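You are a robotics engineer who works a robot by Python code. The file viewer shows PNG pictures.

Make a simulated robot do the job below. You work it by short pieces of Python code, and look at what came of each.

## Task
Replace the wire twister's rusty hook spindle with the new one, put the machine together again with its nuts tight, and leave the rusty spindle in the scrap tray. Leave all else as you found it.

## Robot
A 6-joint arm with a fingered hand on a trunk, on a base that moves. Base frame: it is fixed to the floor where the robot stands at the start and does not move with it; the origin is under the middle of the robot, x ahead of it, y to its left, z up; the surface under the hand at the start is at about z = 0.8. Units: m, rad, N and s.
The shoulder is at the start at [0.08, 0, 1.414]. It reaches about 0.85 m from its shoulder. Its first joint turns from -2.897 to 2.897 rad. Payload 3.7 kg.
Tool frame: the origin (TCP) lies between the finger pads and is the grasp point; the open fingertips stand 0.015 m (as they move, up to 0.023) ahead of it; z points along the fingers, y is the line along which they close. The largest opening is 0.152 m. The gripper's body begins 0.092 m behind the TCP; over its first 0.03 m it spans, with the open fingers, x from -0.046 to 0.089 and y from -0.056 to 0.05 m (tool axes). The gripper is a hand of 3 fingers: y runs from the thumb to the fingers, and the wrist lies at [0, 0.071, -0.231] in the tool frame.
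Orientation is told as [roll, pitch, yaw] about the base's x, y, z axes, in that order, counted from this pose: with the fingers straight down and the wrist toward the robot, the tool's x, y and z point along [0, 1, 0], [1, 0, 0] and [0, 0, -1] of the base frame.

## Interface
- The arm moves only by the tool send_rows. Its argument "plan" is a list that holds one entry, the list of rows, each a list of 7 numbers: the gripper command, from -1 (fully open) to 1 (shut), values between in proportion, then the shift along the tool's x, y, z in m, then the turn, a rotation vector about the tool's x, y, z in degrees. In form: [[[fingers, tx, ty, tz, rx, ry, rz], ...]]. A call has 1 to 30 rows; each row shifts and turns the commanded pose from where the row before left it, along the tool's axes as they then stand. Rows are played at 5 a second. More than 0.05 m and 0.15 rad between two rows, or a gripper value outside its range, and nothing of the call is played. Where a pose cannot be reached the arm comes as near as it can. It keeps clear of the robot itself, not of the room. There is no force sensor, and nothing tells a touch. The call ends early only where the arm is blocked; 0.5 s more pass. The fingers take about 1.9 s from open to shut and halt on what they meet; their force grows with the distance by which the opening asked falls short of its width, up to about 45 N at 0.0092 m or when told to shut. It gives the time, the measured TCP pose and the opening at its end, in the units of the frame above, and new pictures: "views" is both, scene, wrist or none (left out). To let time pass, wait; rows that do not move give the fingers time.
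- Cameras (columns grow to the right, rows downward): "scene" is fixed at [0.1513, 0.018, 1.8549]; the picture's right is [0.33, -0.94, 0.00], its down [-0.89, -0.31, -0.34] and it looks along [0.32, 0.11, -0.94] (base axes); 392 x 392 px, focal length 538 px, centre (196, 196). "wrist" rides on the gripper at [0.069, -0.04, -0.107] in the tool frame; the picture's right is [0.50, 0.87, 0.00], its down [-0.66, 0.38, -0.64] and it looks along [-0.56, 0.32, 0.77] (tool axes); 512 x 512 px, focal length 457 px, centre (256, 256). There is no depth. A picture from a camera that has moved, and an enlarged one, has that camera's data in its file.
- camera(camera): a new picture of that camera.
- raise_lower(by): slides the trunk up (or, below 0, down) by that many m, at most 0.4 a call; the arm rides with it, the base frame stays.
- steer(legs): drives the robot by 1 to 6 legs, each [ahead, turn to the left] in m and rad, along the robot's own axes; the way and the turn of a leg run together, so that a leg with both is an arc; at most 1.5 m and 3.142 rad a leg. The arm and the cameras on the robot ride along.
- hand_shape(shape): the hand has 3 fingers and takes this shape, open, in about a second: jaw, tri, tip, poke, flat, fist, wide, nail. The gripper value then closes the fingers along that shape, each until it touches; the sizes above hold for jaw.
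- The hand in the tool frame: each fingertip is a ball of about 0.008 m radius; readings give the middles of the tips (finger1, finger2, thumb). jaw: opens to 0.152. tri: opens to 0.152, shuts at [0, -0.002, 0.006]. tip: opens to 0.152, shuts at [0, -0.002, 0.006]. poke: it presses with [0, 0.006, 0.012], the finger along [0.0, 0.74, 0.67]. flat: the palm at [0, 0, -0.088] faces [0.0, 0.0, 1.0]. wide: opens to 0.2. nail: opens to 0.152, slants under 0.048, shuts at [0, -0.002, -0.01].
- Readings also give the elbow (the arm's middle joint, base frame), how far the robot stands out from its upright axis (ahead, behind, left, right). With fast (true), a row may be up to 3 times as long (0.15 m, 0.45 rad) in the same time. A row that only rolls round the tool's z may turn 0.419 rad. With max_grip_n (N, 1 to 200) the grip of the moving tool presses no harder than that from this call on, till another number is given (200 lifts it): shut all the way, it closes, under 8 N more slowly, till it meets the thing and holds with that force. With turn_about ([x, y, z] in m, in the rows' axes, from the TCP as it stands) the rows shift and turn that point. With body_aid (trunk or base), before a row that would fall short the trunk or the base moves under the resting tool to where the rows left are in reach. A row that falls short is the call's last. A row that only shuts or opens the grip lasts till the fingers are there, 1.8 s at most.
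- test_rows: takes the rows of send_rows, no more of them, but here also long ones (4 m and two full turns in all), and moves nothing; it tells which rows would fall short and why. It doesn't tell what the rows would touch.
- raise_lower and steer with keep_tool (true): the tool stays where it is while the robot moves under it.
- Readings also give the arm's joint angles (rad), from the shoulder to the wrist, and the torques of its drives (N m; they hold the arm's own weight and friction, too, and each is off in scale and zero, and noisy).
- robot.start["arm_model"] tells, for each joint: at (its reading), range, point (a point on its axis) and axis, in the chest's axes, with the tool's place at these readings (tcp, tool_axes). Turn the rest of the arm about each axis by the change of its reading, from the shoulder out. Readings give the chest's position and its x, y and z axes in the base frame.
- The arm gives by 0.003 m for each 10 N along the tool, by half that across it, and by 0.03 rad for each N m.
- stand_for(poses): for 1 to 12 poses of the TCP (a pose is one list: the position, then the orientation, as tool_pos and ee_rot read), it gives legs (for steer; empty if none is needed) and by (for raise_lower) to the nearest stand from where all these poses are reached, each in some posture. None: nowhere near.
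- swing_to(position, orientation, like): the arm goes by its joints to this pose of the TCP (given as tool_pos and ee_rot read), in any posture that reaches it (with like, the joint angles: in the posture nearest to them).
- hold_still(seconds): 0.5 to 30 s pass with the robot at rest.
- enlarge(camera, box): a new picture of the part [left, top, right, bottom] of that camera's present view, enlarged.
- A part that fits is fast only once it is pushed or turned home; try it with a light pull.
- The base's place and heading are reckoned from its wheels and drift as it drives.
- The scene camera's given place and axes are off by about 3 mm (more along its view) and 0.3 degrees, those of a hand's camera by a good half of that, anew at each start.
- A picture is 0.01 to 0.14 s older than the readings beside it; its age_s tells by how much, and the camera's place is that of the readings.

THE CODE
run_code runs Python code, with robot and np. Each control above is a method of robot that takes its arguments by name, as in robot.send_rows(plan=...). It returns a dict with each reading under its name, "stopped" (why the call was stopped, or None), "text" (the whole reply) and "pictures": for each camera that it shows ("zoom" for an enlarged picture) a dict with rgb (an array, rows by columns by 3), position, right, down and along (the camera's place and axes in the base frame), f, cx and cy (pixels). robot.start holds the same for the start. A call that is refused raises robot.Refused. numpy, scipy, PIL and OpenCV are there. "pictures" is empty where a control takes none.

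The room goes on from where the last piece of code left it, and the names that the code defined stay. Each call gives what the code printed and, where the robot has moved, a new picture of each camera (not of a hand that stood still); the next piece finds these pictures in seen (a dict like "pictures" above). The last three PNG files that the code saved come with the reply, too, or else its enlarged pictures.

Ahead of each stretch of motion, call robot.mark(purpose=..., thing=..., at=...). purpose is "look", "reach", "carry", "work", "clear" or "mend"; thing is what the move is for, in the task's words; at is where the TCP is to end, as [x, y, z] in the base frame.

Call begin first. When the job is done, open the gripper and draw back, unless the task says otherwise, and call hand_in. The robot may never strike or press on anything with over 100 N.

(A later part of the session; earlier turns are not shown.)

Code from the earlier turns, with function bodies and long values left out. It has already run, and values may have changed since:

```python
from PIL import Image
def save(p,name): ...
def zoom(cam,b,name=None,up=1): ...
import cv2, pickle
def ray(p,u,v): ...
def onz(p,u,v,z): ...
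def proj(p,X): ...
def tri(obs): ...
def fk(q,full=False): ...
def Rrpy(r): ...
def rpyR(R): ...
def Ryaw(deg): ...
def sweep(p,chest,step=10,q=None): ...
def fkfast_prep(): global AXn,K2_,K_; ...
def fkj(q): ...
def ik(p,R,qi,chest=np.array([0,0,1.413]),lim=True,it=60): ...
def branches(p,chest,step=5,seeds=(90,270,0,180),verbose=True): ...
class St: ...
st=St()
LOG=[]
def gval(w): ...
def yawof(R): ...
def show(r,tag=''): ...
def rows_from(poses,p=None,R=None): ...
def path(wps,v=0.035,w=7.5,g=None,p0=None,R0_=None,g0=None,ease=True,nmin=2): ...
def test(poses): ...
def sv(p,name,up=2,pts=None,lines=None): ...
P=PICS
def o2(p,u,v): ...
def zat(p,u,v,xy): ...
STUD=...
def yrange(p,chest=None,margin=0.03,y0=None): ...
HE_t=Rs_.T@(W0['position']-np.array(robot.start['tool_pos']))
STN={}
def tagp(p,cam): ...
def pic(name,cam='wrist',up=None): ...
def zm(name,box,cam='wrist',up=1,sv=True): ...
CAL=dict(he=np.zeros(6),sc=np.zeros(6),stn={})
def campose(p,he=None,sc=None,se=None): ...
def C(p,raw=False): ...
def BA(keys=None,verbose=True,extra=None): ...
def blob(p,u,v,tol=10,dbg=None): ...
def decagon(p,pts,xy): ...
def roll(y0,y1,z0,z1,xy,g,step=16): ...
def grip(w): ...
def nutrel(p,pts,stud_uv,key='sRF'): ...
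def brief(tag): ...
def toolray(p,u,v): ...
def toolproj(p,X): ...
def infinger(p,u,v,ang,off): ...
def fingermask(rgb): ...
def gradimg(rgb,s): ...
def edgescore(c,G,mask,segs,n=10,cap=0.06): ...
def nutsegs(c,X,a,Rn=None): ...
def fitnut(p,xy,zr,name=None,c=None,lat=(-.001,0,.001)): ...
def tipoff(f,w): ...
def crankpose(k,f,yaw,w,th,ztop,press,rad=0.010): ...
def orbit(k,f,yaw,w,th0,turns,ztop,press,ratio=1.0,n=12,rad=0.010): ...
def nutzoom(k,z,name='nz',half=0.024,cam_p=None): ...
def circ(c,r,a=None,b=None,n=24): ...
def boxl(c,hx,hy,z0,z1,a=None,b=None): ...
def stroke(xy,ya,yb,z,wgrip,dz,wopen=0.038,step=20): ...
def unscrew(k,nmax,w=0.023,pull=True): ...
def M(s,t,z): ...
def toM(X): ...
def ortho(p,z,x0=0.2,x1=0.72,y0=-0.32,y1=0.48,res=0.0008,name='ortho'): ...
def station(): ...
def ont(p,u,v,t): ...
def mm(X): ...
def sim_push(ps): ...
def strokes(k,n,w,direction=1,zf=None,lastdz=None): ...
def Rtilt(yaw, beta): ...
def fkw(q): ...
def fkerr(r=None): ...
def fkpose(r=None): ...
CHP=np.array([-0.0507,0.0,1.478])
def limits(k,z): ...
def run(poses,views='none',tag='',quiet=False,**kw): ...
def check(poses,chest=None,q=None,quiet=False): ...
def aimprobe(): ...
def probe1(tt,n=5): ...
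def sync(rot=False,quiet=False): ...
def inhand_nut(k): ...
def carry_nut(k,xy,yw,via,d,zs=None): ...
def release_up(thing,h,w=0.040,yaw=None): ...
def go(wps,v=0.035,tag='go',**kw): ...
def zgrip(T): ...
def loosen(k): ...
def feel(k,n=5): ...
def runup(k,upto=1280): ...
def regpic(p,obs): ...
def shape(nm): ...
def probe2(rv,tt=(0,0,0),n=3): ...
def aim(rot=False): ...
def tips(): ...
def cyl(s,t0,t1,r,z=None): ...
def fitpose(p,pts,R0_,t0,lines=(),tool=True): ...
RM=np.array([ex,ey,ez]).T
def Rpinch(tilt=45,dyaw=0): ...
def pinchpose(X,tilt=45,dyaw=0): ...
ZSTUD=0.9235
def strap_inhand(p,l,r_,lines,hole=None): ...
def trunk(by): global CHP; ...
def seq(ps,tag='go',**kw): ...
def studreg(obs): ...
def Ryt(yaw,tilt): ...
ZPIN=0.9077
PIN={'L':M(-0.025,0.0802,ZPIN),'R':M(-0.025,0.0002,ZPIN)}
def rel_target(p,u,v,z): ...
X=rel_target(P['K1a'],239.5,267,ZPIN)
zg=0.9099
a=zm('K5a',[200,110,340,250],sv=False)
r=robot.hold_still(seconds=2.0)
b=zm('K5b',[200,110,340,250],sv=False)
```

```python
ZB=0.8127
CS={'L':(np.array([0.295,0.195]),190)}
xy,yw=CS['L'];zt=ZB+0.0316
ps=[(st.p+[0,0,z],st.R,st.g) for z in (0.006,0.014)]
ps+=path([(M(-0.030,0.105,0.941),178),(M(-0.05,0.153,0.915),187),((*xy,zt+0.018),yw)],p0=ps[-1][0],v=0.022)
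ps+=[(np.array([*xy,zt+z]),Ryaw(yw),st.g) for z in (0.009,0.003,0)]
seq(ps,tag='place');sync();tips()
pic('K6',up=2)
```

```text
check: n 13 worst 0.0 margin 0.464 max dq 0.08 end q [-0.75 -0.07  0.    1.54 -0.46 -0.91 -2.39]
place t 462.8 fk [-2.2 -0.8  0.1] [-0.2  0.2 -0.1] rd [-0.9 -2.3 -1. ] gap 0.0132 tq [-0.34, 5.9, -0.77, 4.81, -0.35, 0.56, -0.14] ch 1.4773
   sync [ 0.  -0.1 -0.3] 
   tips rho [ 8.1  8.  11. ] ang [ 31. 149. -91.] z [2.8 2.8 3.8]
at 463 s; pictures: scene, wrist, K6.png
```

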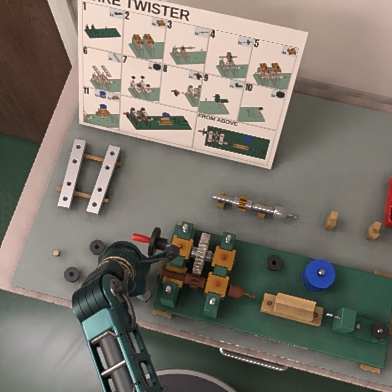

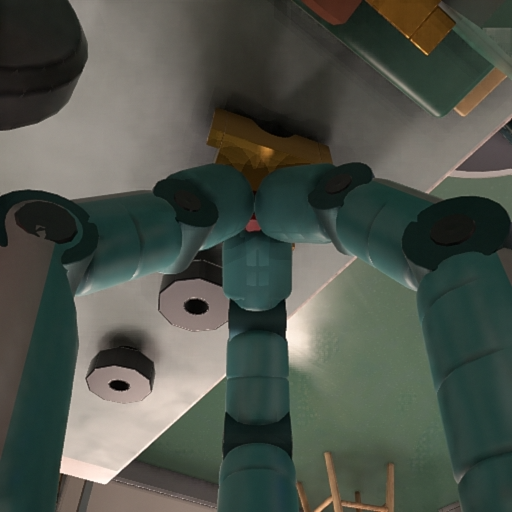

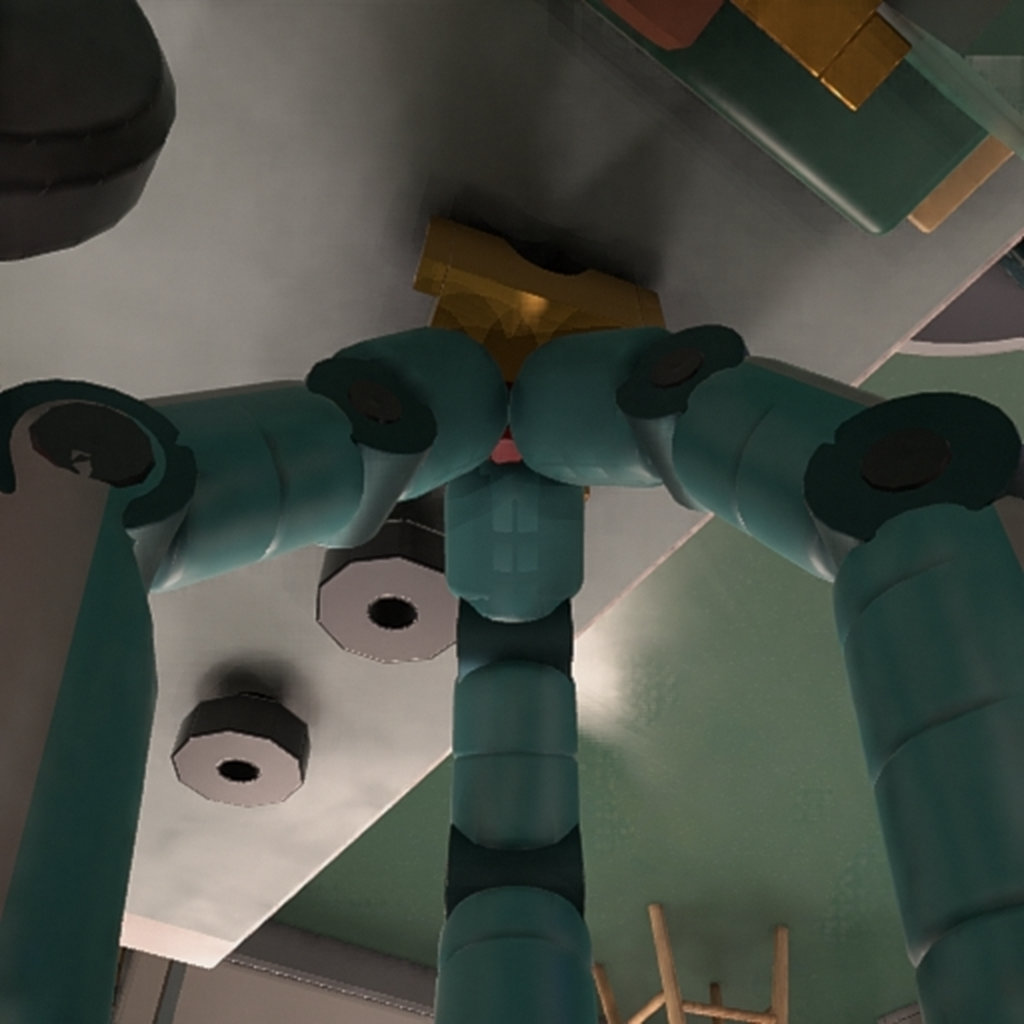

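```python
run([(st.p-[0,0,0.0012],st.R,st.g)],quiet=True);brief('touch')
robot.mark(purpose='clear',thing='left upper bearing half',at=list(st.p+[0,0,0.05]))
run([(st.p+[0,0,0.001],st.R,gval(0.022))],quiet=True);brief('open');sync();tips()
zm('K7a',[185,100,345,260]);CS['Laim']=(st.p.copy(),st.R.copy())
robot.mark(purpose='reach',thing='right upper bearing half',at=list(PIN['R']+[0,0,0.002]))
ps=[(st.p+[0,0,z],st.R,st.g) for z in (0.008,0.03)]
ps+=path([((0.30,0.185,0.935),185),(M(-0.03,0.085,0.958),176),(PIN['R']+[0,0,0.032],165)],p0=ps[-1][0],v=0.035)
seq(ps);sync(True);tips()
pic('L1',up=2);zm('L1a',[195,110,325,240])
```

```text
touch t 463.5 fk [-1.9 -0.9  0.5] [-0.2  0.1 -0.1] rd [-1.7 -0.7 -1.5] gap 0.0133 tq [-0.05, 5.38, -0.13, 4.64, -0.26, 0.6, -0.04] ch 1.4773
open t 464.6 fk [-1.3 -1.3 -0. ] [-0.1  0.1 -0.1] rd [-1.4 -1.7 -1.8] gap 0.0201 tq [-0.17, 5.66, -0.47, 5.21, -0.27, 0.48, -0.04] ch 1.4773
   sync [-0.1  0.1  0.1] 
   tips rho [12.9 12.5 14. ] ang [ 32. 151. -90.] z [4. 3. 4.]
  check: n 10 worst 0.0 margin 0.365 max dq 0.12 end q [-0.23 -0.14  0.    1.98 -0.33 -1.22 -2.64]
go t 467.2 fk [-2.3 -2.2  1.9] [ 0.  -0.1  0.2] rd [-1.5 -2.6  0.9] gap 0.0209 tq [-0.68, 3.94, -0.36, 5.54, -0.33, 0.6, -0.02] ch 1.4773
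   sync [ 0.1 -0.   0.2] [ 0.01 -0.01 -0.01]
   tips rho [18.3 18.2 19.1] ang [ 30. 150. -90.] z [6. 6. 6.]
at 467 s; pictures: scene, wrist, K7a.png, L1.png, L1a.png
```

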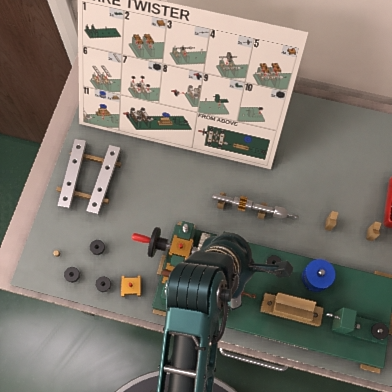

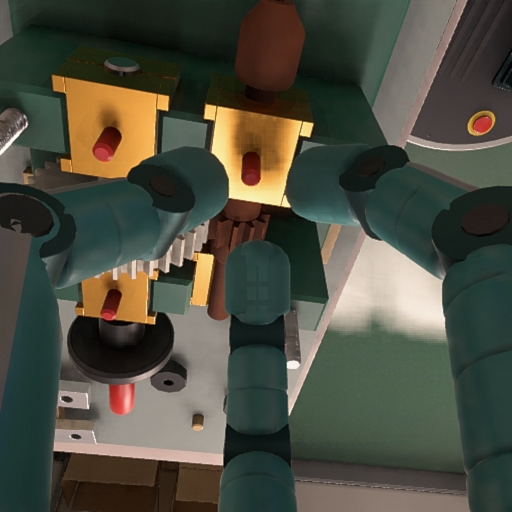

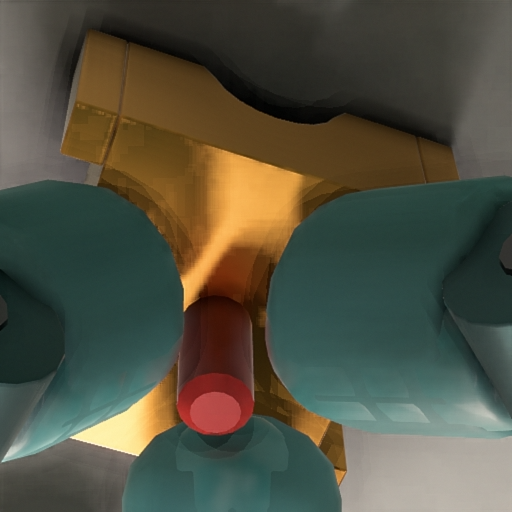

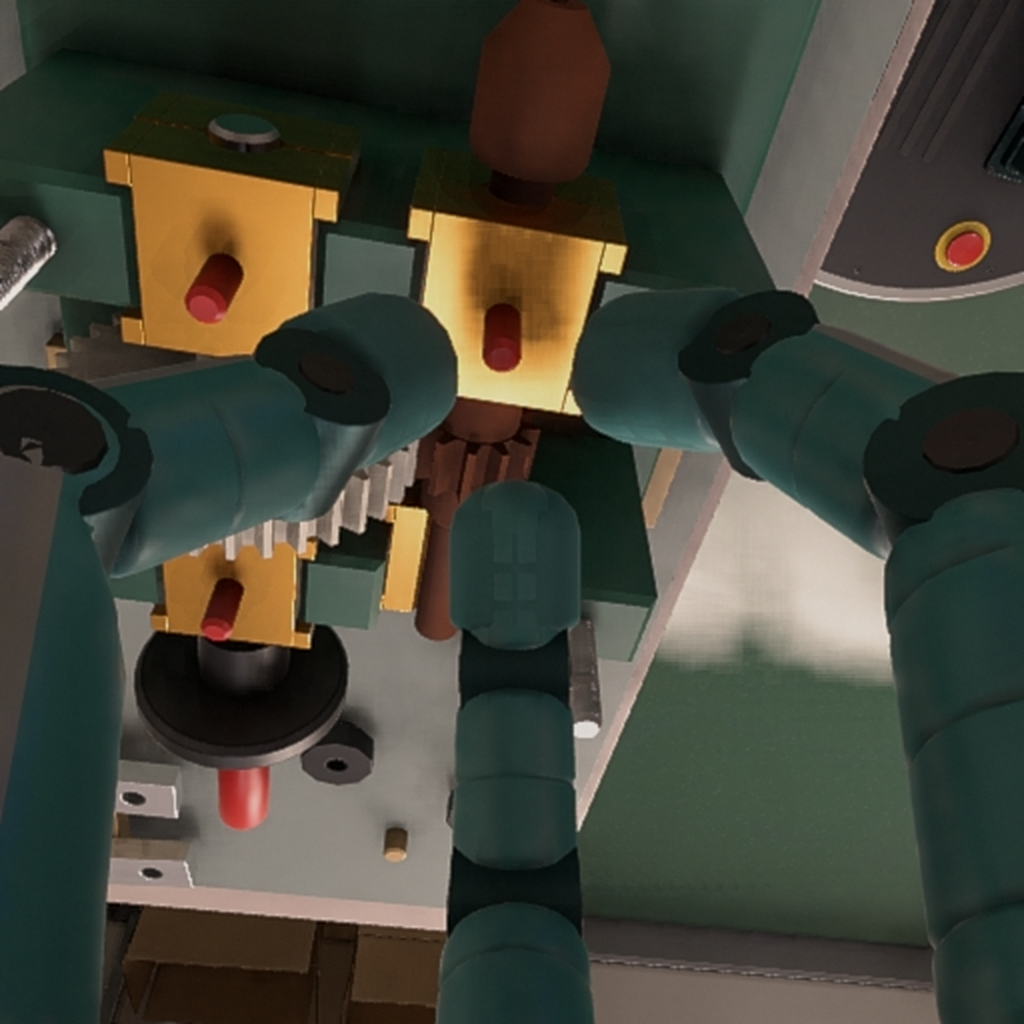

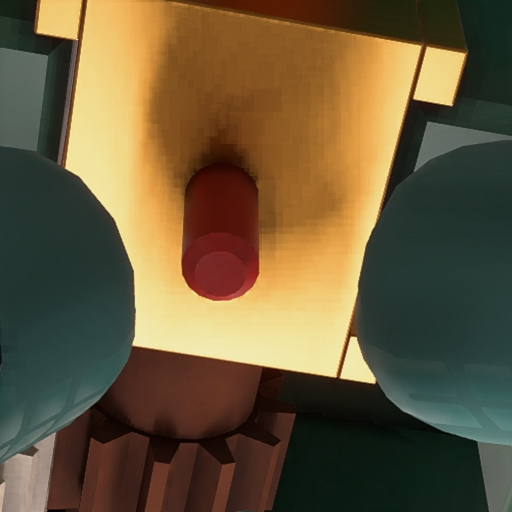

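```python
import inspect,time
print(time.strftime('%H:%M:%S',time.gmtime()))
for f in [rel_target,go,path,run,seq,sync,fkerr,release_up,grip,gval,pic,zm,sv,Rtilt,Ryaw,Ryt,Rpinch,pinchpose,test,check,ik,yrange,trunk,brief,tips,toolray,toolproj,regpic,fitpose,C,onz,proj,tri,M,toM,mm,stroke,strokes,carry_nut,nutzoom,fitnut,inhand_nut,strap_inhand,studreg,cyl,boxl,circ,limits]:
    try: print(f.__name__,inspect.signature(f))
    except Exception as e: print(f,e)
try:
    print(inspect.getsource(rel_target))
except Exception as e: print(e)
print(st['p'],st['g'],PIN,CS)
X=rel_target(P['L1a'],220.5,273,ZPIN); print(X)
print(list(P.keys()))
```

```text
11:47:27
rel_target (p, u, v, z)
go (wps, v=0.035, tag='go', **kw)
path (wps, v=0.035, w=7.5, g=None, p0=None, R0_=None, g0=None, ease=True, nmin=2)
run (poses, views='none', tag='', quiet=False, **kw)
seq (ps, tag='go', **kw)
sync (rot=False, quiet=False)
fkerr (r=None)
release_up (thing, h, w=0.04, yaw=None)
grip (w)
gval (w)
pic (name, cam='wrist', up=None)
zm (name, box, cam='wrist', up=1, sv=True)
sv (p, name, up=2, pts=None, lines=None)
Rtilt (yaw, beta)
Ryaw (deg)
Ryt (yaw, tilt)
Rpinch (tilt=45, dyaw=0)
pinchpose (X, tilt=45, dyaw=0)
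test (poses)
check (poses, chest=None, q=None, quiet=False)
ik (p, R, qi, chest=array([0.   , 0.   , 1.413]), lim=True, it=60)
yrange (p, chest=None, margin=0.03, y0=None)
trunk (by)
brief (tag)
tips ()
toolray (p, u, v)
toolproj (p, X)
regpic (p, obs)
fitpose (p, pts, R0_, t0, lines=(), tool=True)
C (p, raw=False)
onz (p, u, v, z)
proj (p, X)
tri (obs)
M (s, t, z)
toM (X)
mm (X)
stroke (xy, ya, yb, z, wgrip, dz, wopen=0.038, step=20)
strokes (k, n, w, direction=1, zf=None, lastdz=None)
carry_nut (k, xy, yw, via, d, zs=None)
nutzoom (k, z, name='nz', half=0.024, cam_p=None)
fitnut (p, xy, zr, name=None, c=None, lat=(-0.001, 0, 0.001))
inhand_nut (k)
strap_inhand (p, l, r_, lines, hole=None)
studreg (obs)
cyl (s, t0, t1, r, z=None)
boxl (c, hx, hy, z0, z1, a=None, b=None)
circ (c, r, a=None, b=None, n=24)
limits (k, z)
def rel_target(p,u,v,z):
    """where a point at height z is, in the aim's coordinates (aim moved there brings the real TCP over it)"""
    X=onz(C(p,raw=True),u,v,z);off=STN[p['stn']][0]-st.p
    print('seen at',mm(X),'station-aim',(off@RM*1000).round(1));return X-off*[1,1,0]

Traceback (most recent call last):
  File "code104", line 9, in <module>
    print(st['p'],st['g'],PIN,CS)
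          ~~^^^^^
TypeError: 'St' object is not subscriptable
at 467 s; pictures: none, as the robot has not moved
```

```python
print(st.p,st.g,PIN,CS)
X=rel_target(P['L1a'],220.5,273,ZPIN); print(X)
print(list(P.keys()))
```

```text
[0.3391 0.0376 0.9399] 0.7105263157894737 {'L': array([0.3323, 0.1174, 0.9077]), 'R': array([0.3389, 0.0377, 0.9077])} {'L': (array([0.295, 0.195]), 190), 'Laim': (array([0.295 , 0.1949, 0.8439]), array([[ 0.1736, -0.9848,  0.    ],
       [-0.9848, -0.1736,  0.    ],
       [ 0.    ,  0.    , -1.    ]]))}
seen at [-25.5   2.  907.7] station-aim [-2.3 -1.7  1.2]
[0.3405 0.0414 0.9077]
['W1', 'ref0', 'ref1', 'ref2', 'ref3', 'ref4', 'ref5', 'ref6', 'refm', 'A1', 'A1a', 'A1b', 'A1c', 'A2', 'A2a', 'A2b', 'A2c', 'A3', 'A3a', 'A3b', 'A3c', 'A4', 'A4a', 'A4b', 'A4c', 'A4d', 'A5', 'A5a', 'A5b', 'A5c', 'A5d', 'A5e', 'A5f', 'n1', '_w', 'nz', 'B1', 'B2', 'B3', 'B4', 'B4a', 'B4b', 'pegz', 'C1', 'D1', 'D2', 'D3', 'D4', 'D5', 'E1', 'E2', 'SR1', 'SR2', 'SR3', 'SM1', 'F1', 'SM2', 'T0', 'T1', 'G1', 'T2', 'T3', 'G2', 'G2z', 'G3', 'G4', 'H1', 'H2', 'H3', 'SH3', 'I1', 'I1a', 'I1b', 'I1c', 'I2', 'I3', 'I4', 'SI4', 'I5', 'SI5', 'I6', 'I7', 'SR4', 'SM3', 'J1', 'J1a', 'J1b', 'J2', 'J4', 'SJ4', 'J5', 'J6', 'J7', 'SM4', 'SC1', 'SC2', 'K1', 'K1a', 'K2a', 'K3a', 'K4', 'K5a', 'K5b', 'K6', 'K7a', 'L1', 'L1a']
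at 467 s; pictures: none, as the robot has not moved
```

```python
p=P['L1a'];c=C(p,raw=True)
sv(c,'t1',1,lines=[circ(onz(c,220.5,273,ZPIN),0.0035)])
p=pic('L2');sv(C(p,raw=True),'t2',2,pts=[PIN['R'],PIN['L']]+[[*STUD[k],ZSTUD] for k in STUD])
brief('x');tips()
print(CHP)
```

```text
x t 467.2 fk [-2.4 -2.2  1.7] [ 0.  -0.1  0.2] rd [-1.7 -2.5  0.7] gap 0.0209 tq [-0.68, 3.94, -0.36, 5.54, -0.33, 0.6, -0.02] ch 1.4773
   tips rho [18.3 18.2 19.1] ang [ 30. 150. -90.] z [6. 6. 6.]
[-0.0507  0.      1.478 ]
at 467 s; pictures: t1.png, t2.png
```

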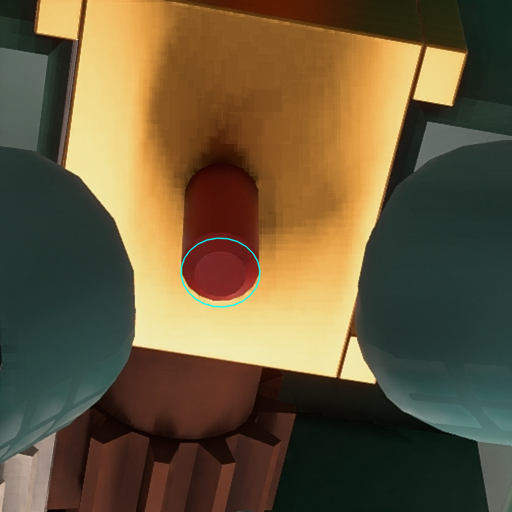

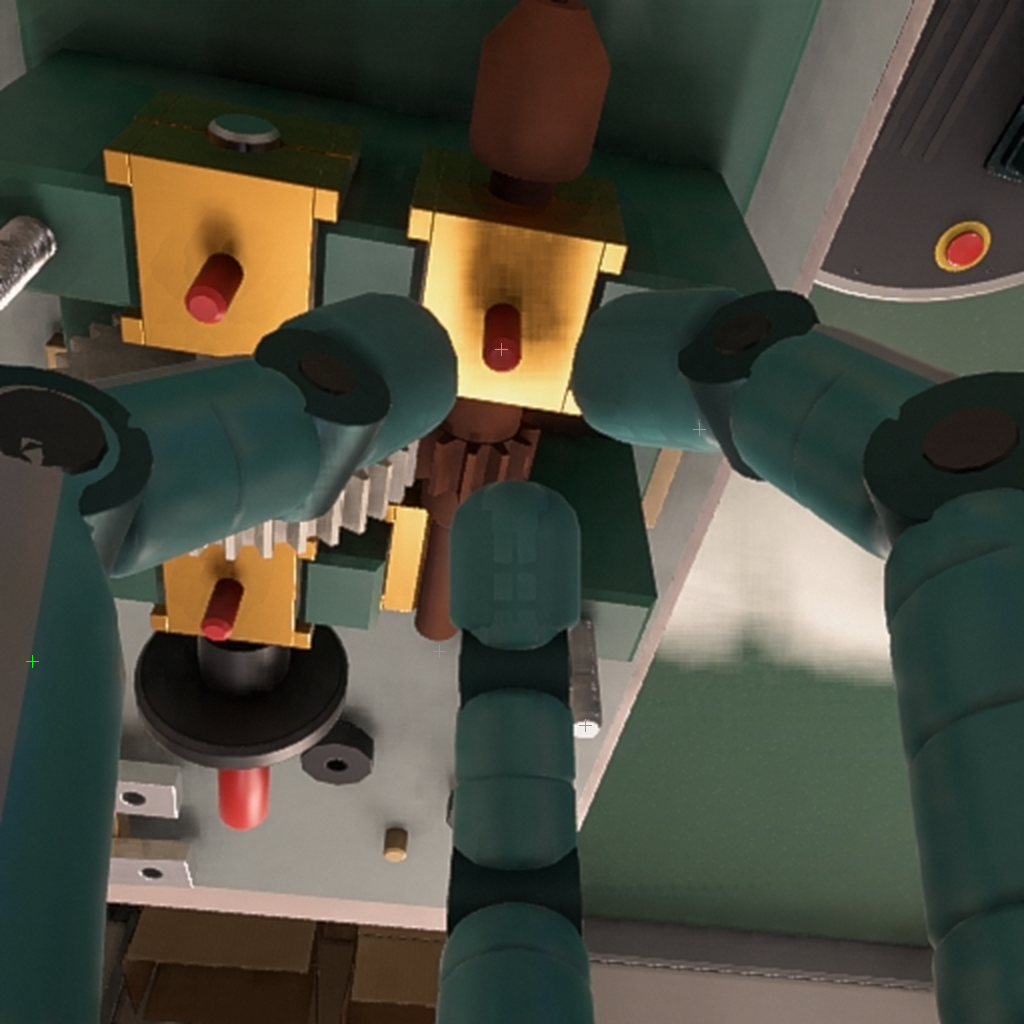

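```python
zg=0.9090
X=np.array([0.3403,0.0410,zg])
robot.mark(purpose='reach',thing='right upper bearing half of the spindle',at=list(X))
ps=path([((X[0],X[1],0.922),165,gval(0.023)),((X[0],X[1],zg),165,gval(0.019))],v=0.012)
seq(ps,'down');tips()
p=zm('L2a',[170,130,340,300])
```

```text
check: n 4 worst 0.0 margin 0.376 max dq 0.04 end q [-0.24 -0.14  0.    1.86 -0.35 -1.11 -2.58]
down t 468.4 fk [-0.5 -0.8  1.4] [-0.2 -0.2  0.1] rd [-1.4 -2.5 -0.4] gap 0.0194 tq [-0.64, 4.43, -0.21, 4.16, 0.05, 0.35, 0.0] ch 1.4762
   tips rho [18.3 18.2 19.1] ang [ 30. 150. -90.] z [6. 6. 6.]
at 468 s; pictures: scene, wrist, L2a.png
```

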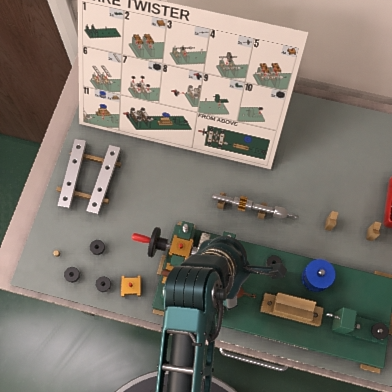

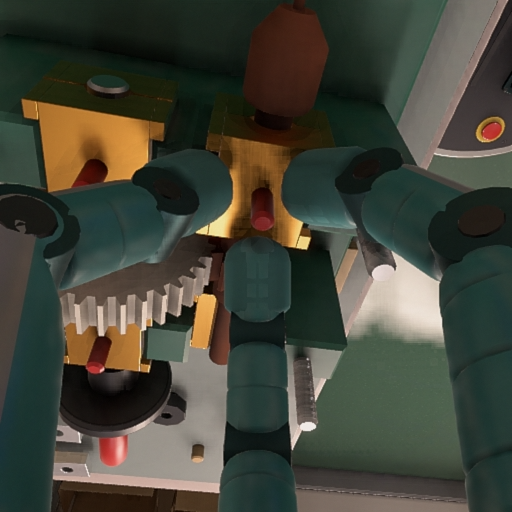

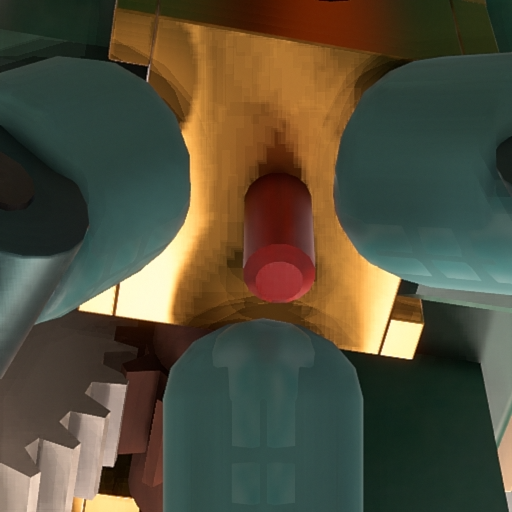

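```python
p=P['L2a']
X=rel_target(p,279.5,276,ZPIN);print(X-st.p, STN[p['stn']][0])
sv(P['K2a'],'t1',1);sv(P['K3a'],'t2',1)
print([ (l[0],l[2].round(4),round(l[4],3),l[1]['finger_gap']) for l in LOG[-12:]])
```

```text
seen at [-25.3   1.2 907.7] station-aim [-0.7 -0.8  0.9]
[-0.0012 -0.0015 -0.0013] [0.3397 0.0402 0.9099]
[('', array([0.4841, 0.3266, 0.8391]), 0.5, 0.0399), ('', array([0.484 , 0.3265, 0.8531]), 0.5, 0.0402), ('trunk', array([0.484 , 0.3265, 0.9766]), 0.5, 0.0402), ('go', array([0.3323, 0.1174, 0.9397]), 0.763, 0.0174), ('', array([0.3317, 0.1194, 0.9099]), 0.75, 0.0186), ('', array([0.3318, 0.1195, 0.9095]), 1.0, 0.0134), ('', array([0.3318, 0.1195, 0.9194]), 1.0, 0.013), ('place', array([0.295 , 0.195 , 0.8443]), 1.0, 0.0132), ('', array([0.295 , 0.1949, 0.8428]), 1.0, 0.0133), ('', array([0.295 , 0.1949, 0.8438]), 0.711, 0.0201), ('go', array([0.3389, 0.0377, 0.9397]), 0.711, 0.0209), ('down', array([0.3403, 0.041 , 0.909 ]), 0.75, 0.0194)]
at 468 s; pictures: t1.png, t2.png
```

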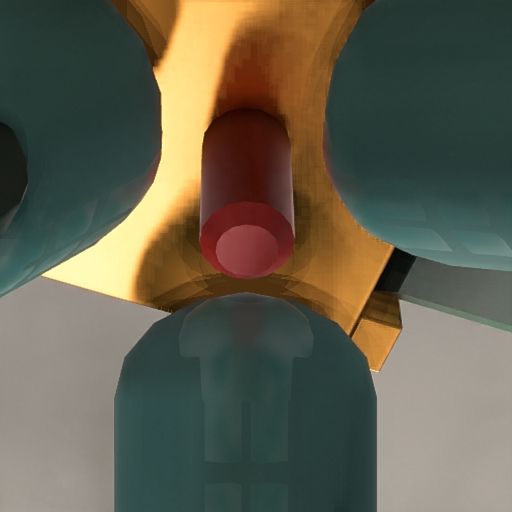

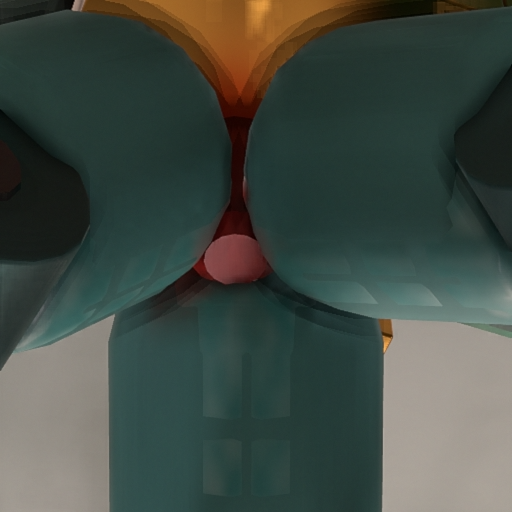

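```python
X=st.p+[-0.0008,-0.0011,0]
ps=[(X,st.R,gval(0.012)),(X,st.R,1.0)]
run(ps,tag='grip',quiet=True,max_grip_n=14);brief('grip');tips()
CS['Rgrip']=(st.p.copy(),st.R.copy())
p=zm('L3a',[170,130,340,300])
robot.mark(purpose='carry',thing='right upper bearing half of the spindle',at=[0.465,0.22,ZB+0.0305])
ps=path([(X+[0,0,0.012],None)],v=0.005,ease=False)
run(ps,tag='lift',quiet=True);brief('lift')
```

```text
grip t 469.4 fk [-1.2 -0.6  0.6] [-0.1 -0.2  0.1] rd [-1.  -1.3 -0.3] gap 0.0151 tq [0.2, 4.18, -0.34, 5.41, -0.26, 0.58, -0.15] ch 1.4768
   tips rho [18.3 18.2 19.1] ang [ 30. 150. -90.] z [6. 6. 6.]
lift t 470.5 fk [-1.7 -0.6  0.5] [-0.1 -0.1  0.3] rd [-1.1 -1.3 -2.1] gap 0.0133 tq [-0.46, 5.3, -0.49, 5.2, -0.2, 0.56, -0.15] ch 1.4768
at 471 s; pictures: scene, wrist, L3a.png
```

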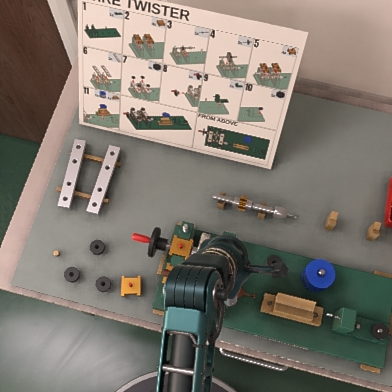

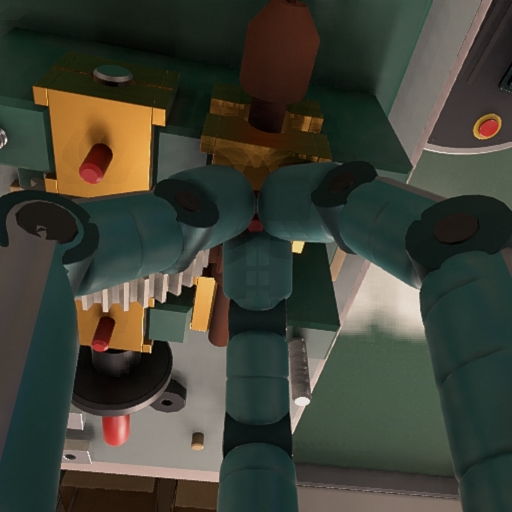

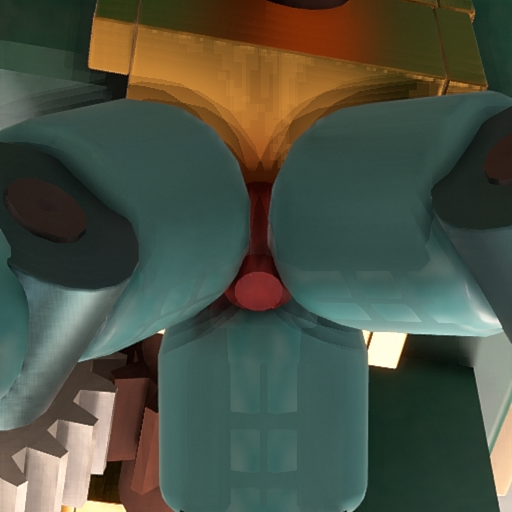

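```python
sync()
x0=st.p.copy();xy=np.array([0.465,0.22]);zt=ZB+0.0305
ps=path([((x0[0],x0[1],0.935),None)],v=0.008,ease=False)
ps+=path([((x0[0]+0.002,x0[1]+0.003,0.962),165),((0.385,0.105,0.972),170),((0.45,0.20,0.955),178),((*xy,0.90),180),((*xy,zt+0.016),180)],p0=ps[-1][0],R0_=ps[-1][1],v=0.033)
ps+=[(np.array([*xy,zt+z]),Ryaw(180),st.g) for z in (0.007,0.0025,0)]
seq(ps,'place')
p=zm('L4a',[170,130,340,300])
```

```text
sync [-0.  -0.1 -0.1] 
  check: n 16 worst 0.0 margin 0.347 max dq 0.2 end q [-0.54  0.49  0.    0.75 -0.55 -0.69 -2.27]
place t 474.2 fk [-2.8  0.9 -0.5] [ 0.2  0.2 -0.1] rd [-1.3  0.4 -1.1] gap 0.0127 tq [0.31, 12.27, -0.5, 4.77, -0.31, 0.44, -0.06] ch 1.4768
at 474 s; pictures: scene, wrist, L4a.png
```

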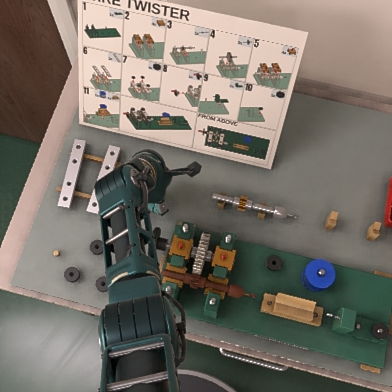

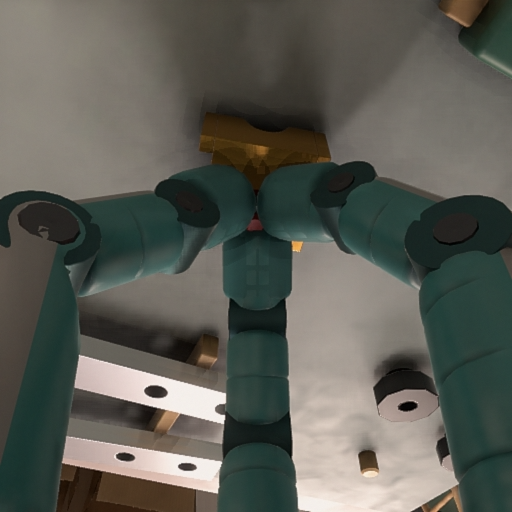

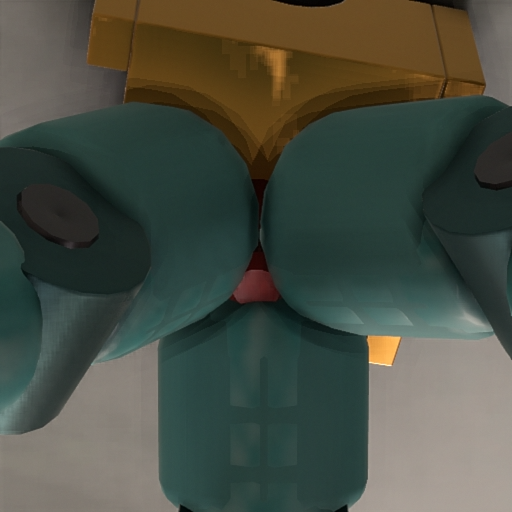

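```python
robot.mark(purpose='clear',thing='right upper bearing half of the spindle',at=list(st.p))
run([(st.p+[0,0,-0.0003],st.R,1.0),(st.p+[0,0,0.0003],st.R,gval(0.024))],quiet=True);brief('open')
CS['R']=(np.array([0.465,0.22]),180);CS['Raim']=(st.p.copy(),st.R.copy())
p=zm('L5a',[170,130,340,300])
zm('SM5',[150,215,270,335],'scene',up=2);zm('SN1',[205,160,305,260],'scene',up=2)
```

```text
open t 475.8 fk [-0.9 -0.1  0.4] [ 0.3  0.  -0.2] rd [ 0.3 -0.3 -1.2] gap 0.0239 tq [-0.46, 11.69, -0.1, 4.28, -0.11, 0.27, -0.24] ch 1.4768
at 476 s; pictures: scene, wrist, L5a.png, SM5.png, SN1.png
```

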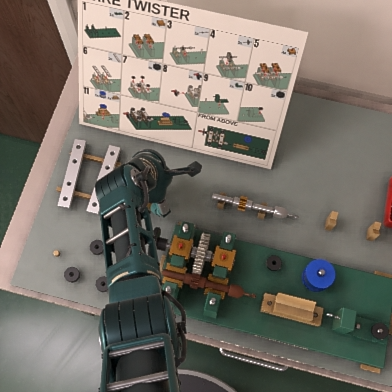

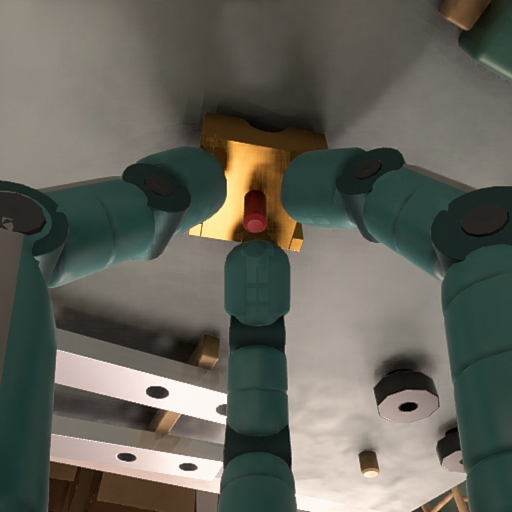

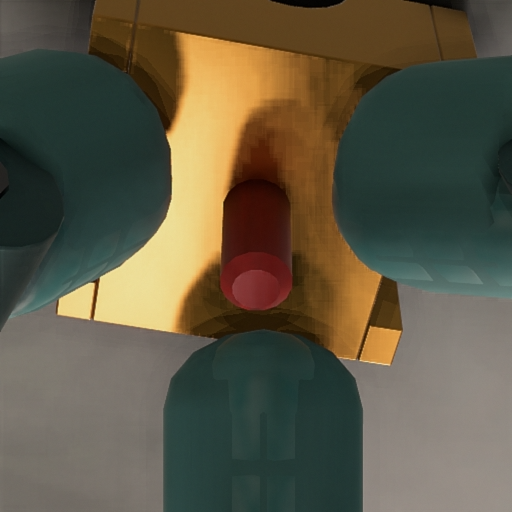

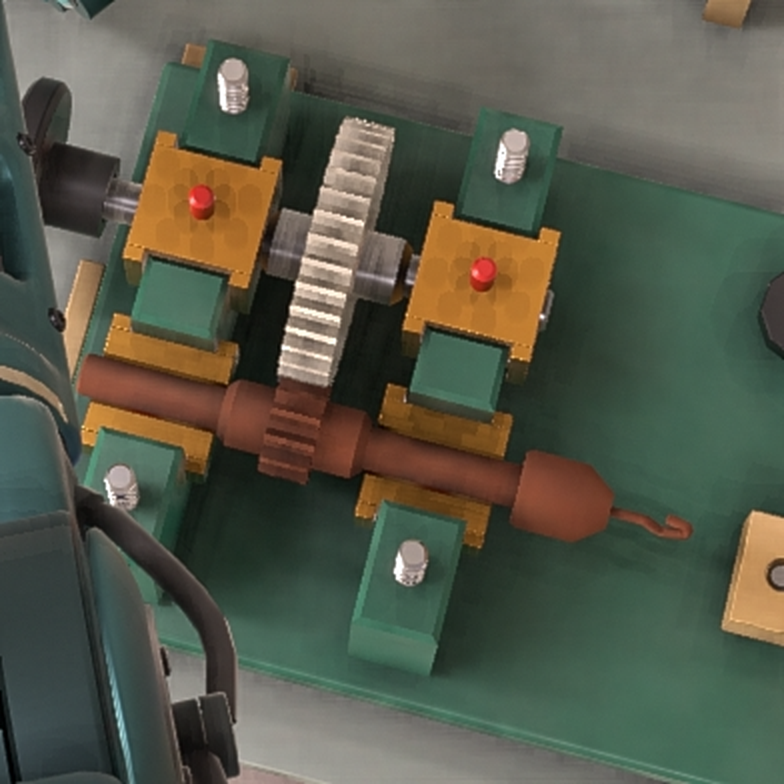

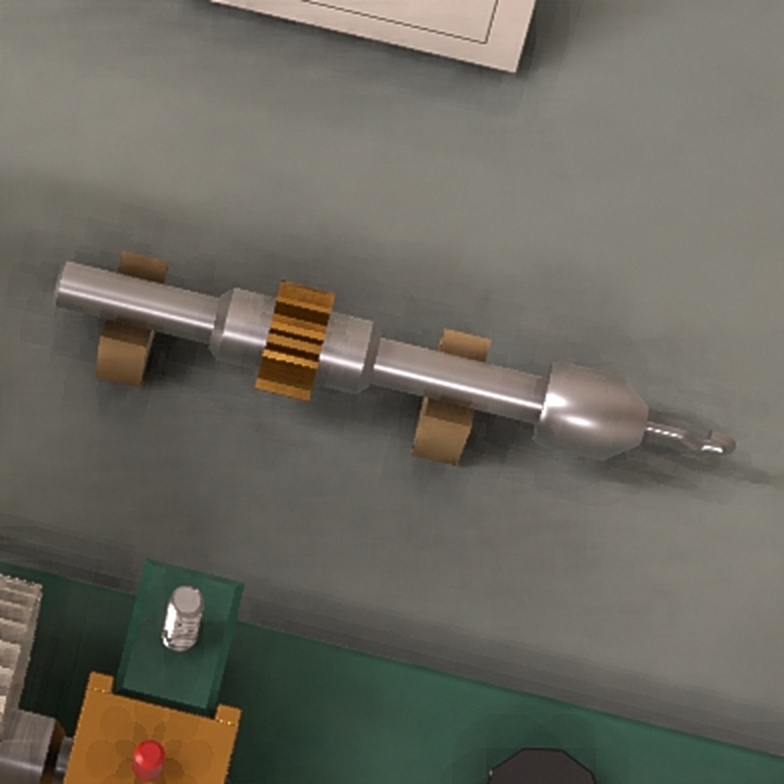

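```python
a=zm('SM6',[170,255,235,320],'scene',up=2)
b=zm('SN2',[207,172,272,237],'scene',up=2)
ca=C(a);print(a['rgb'].shape)
L=cyl(-.025,.021,.059,.010)+cyl(-.025,.033,.047,.0145)+cyl(-.025,.101,-.023,.006)+cyl(-.025,-.023,-.038,.012)
for t in (0,.08):
    L+=boxl(M(0,t,0),.010,.012,.8785,.894)[1:2]+boxl(M(-.025,t,0),.015,.018,.8785,.8785)[:1]
sv(ca,'t1',3,lines=L,pts=[[*STUD[k],ZSTUD] for k in STUD])
sv(a,'SM6',3);sv(b,'SN2',3)
```

```text
(392, 392, 3)
at 476 s; pictures: t1.png, SM6.png, SN2.png
```

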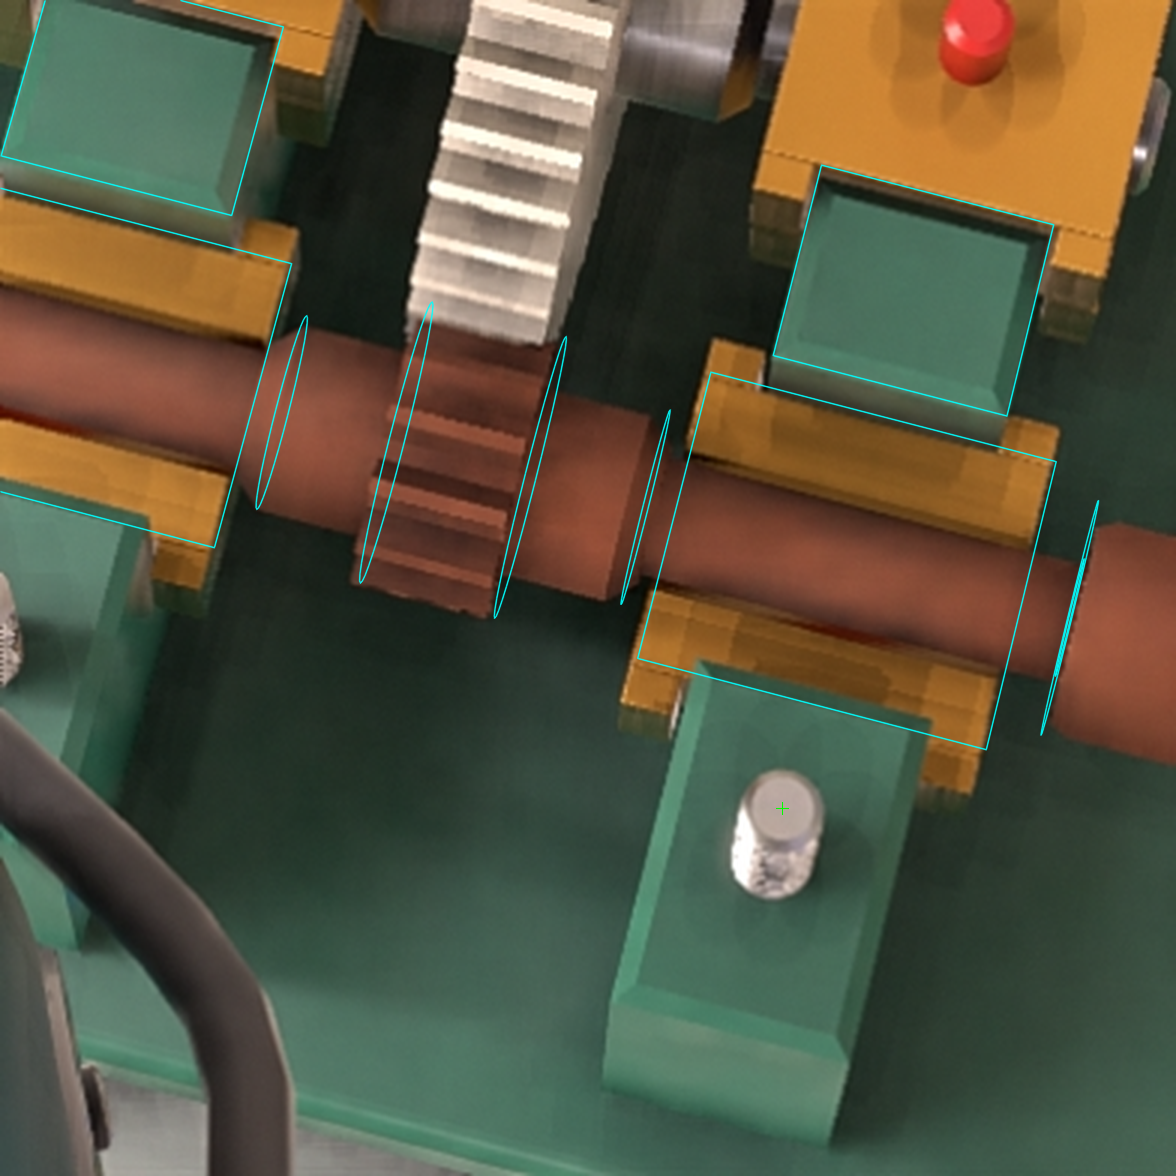

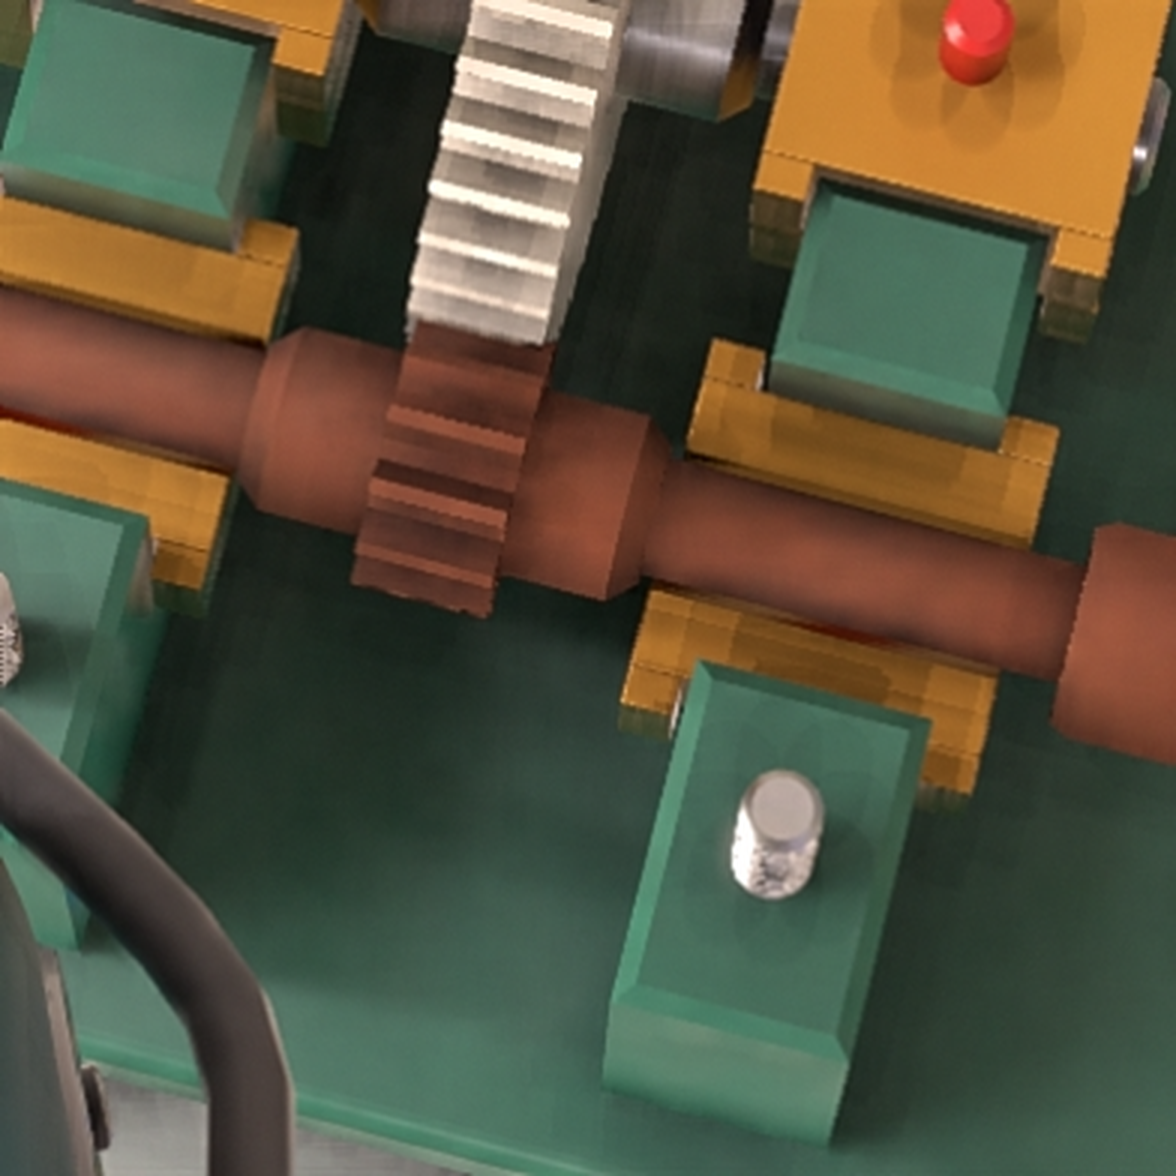

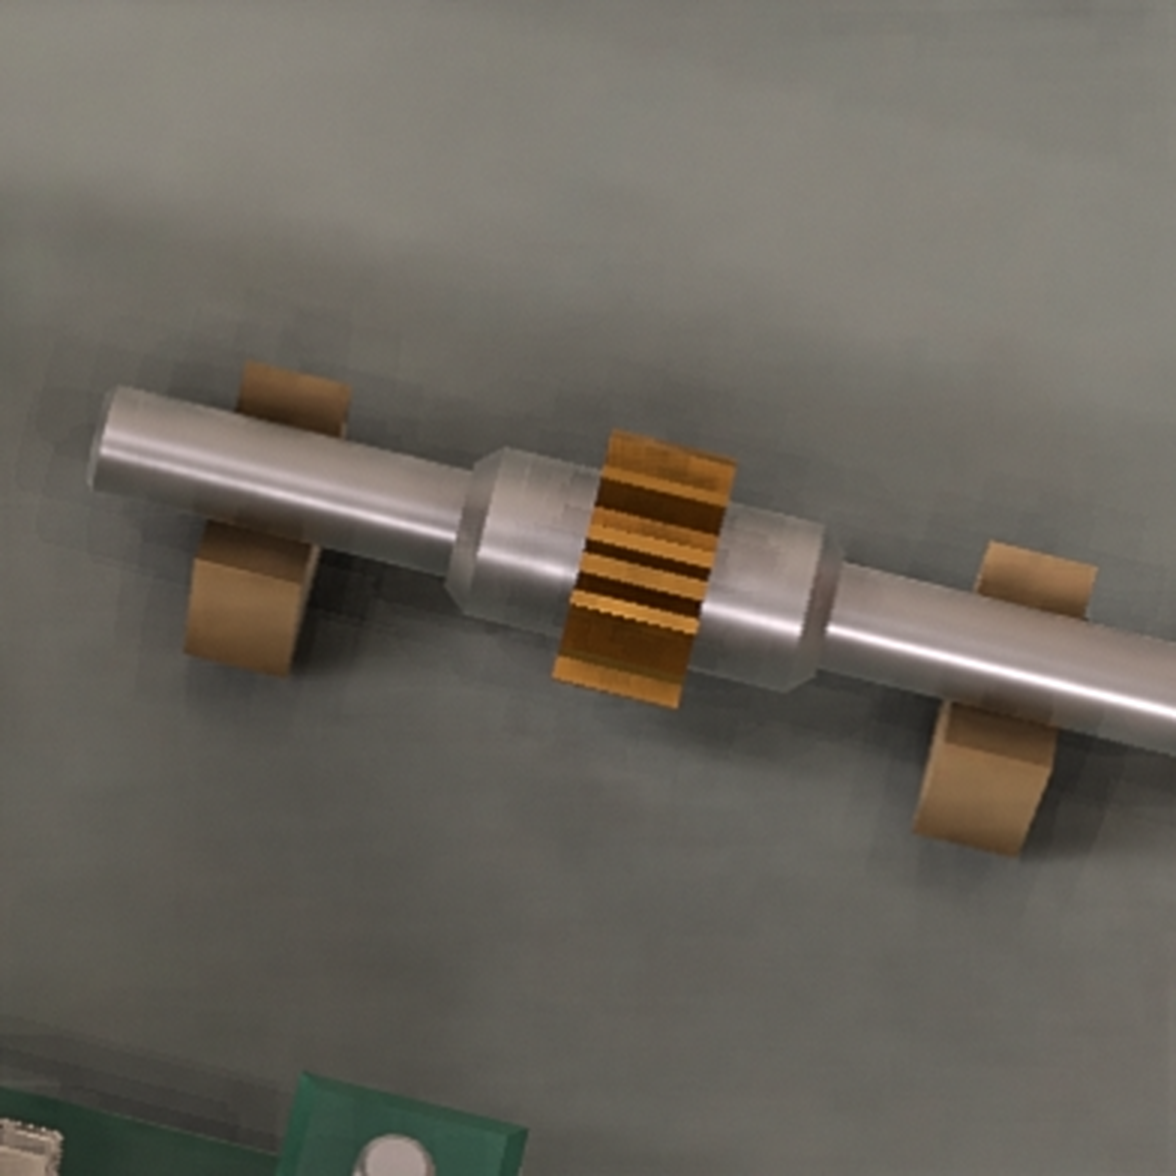

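```python
def fchain(w):
    rho=w/2+0.008;out=[]
    for a in np.radians([30,150,270]):
        e=np.array([np.cos(a),np.sin(a),0])
        out.append(np.array([e*(rho+d)+[0,0,z] for d,z in((0.0023,0.0055),(0.014,-0.020),(0.027,-0.050),(0.031,-0.085))]))
    return out
p=pic('L6');im=np.array(Image.fromarray(p['rgb']).resize((1024,1024),Image.LANCZOS))
im=(255*(im/255.)**0.6).astype(np.uint8)
for ch in fchain(0.0239):
    for X in ch[:3]:
        he=CAL['he'];cpos=HE_t+he[:3];d=X-cpos;n=np.linalg.norm(d);d=d/n;a=np.cross(d,[0,0,1]);a/=np.linalg.norm(a);b=np.cross(d,a)
        u=toolproj(p,circ(X,0.0102,a,b,48))[0]*2-0.5
        cv2.polylines(im,[(u*16).astype(np.int32)],True,(255,255,0),1,cv2.LINE_AA,4)
Image.fromarray(im).save('t1.png')
print(st.r['text'][:1500])
```

```text
time: 475.8
tool_pos: [0.4653, 0.2197, 0.8423]
ee_rot: [-0.004, 0.001, 3.137]
finger_gap: 0.0239
shape: jaw
fingertips: [[0.0157, 0.0074, 0.0052], [-0.0159, 0.0092, 0.0053], [0.0, -0.0195, 0.006]]
joint angles: [-0.541, 0.478, 0.0, 0.768, -0.539, -0.696, -2.274]
joint torques: [-0.46, 11.69, -0.1, 4.28, -0.11, 0.27, -0.24]
elbow: [0.1924, 0.0943, 1.1905]
joints allow a turn about the tool's z of: [0.524, -0.349]
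trunk travel left (down, up): [-0.838, 0.002]
robot x, y, heading: [-0.0516, -0.0043, -0.003]
stands out: [0.581, 0.268, 0.304, 0.304]
chest position: [-0.0499, 0.0001, 1.4768]
chest axes: [[1.0, -0.001, 0.0], [0.001, 1.0, -0.0001], [0.0, 0.0001, 1.0]]
at 476 s; pictures: t1.png
```

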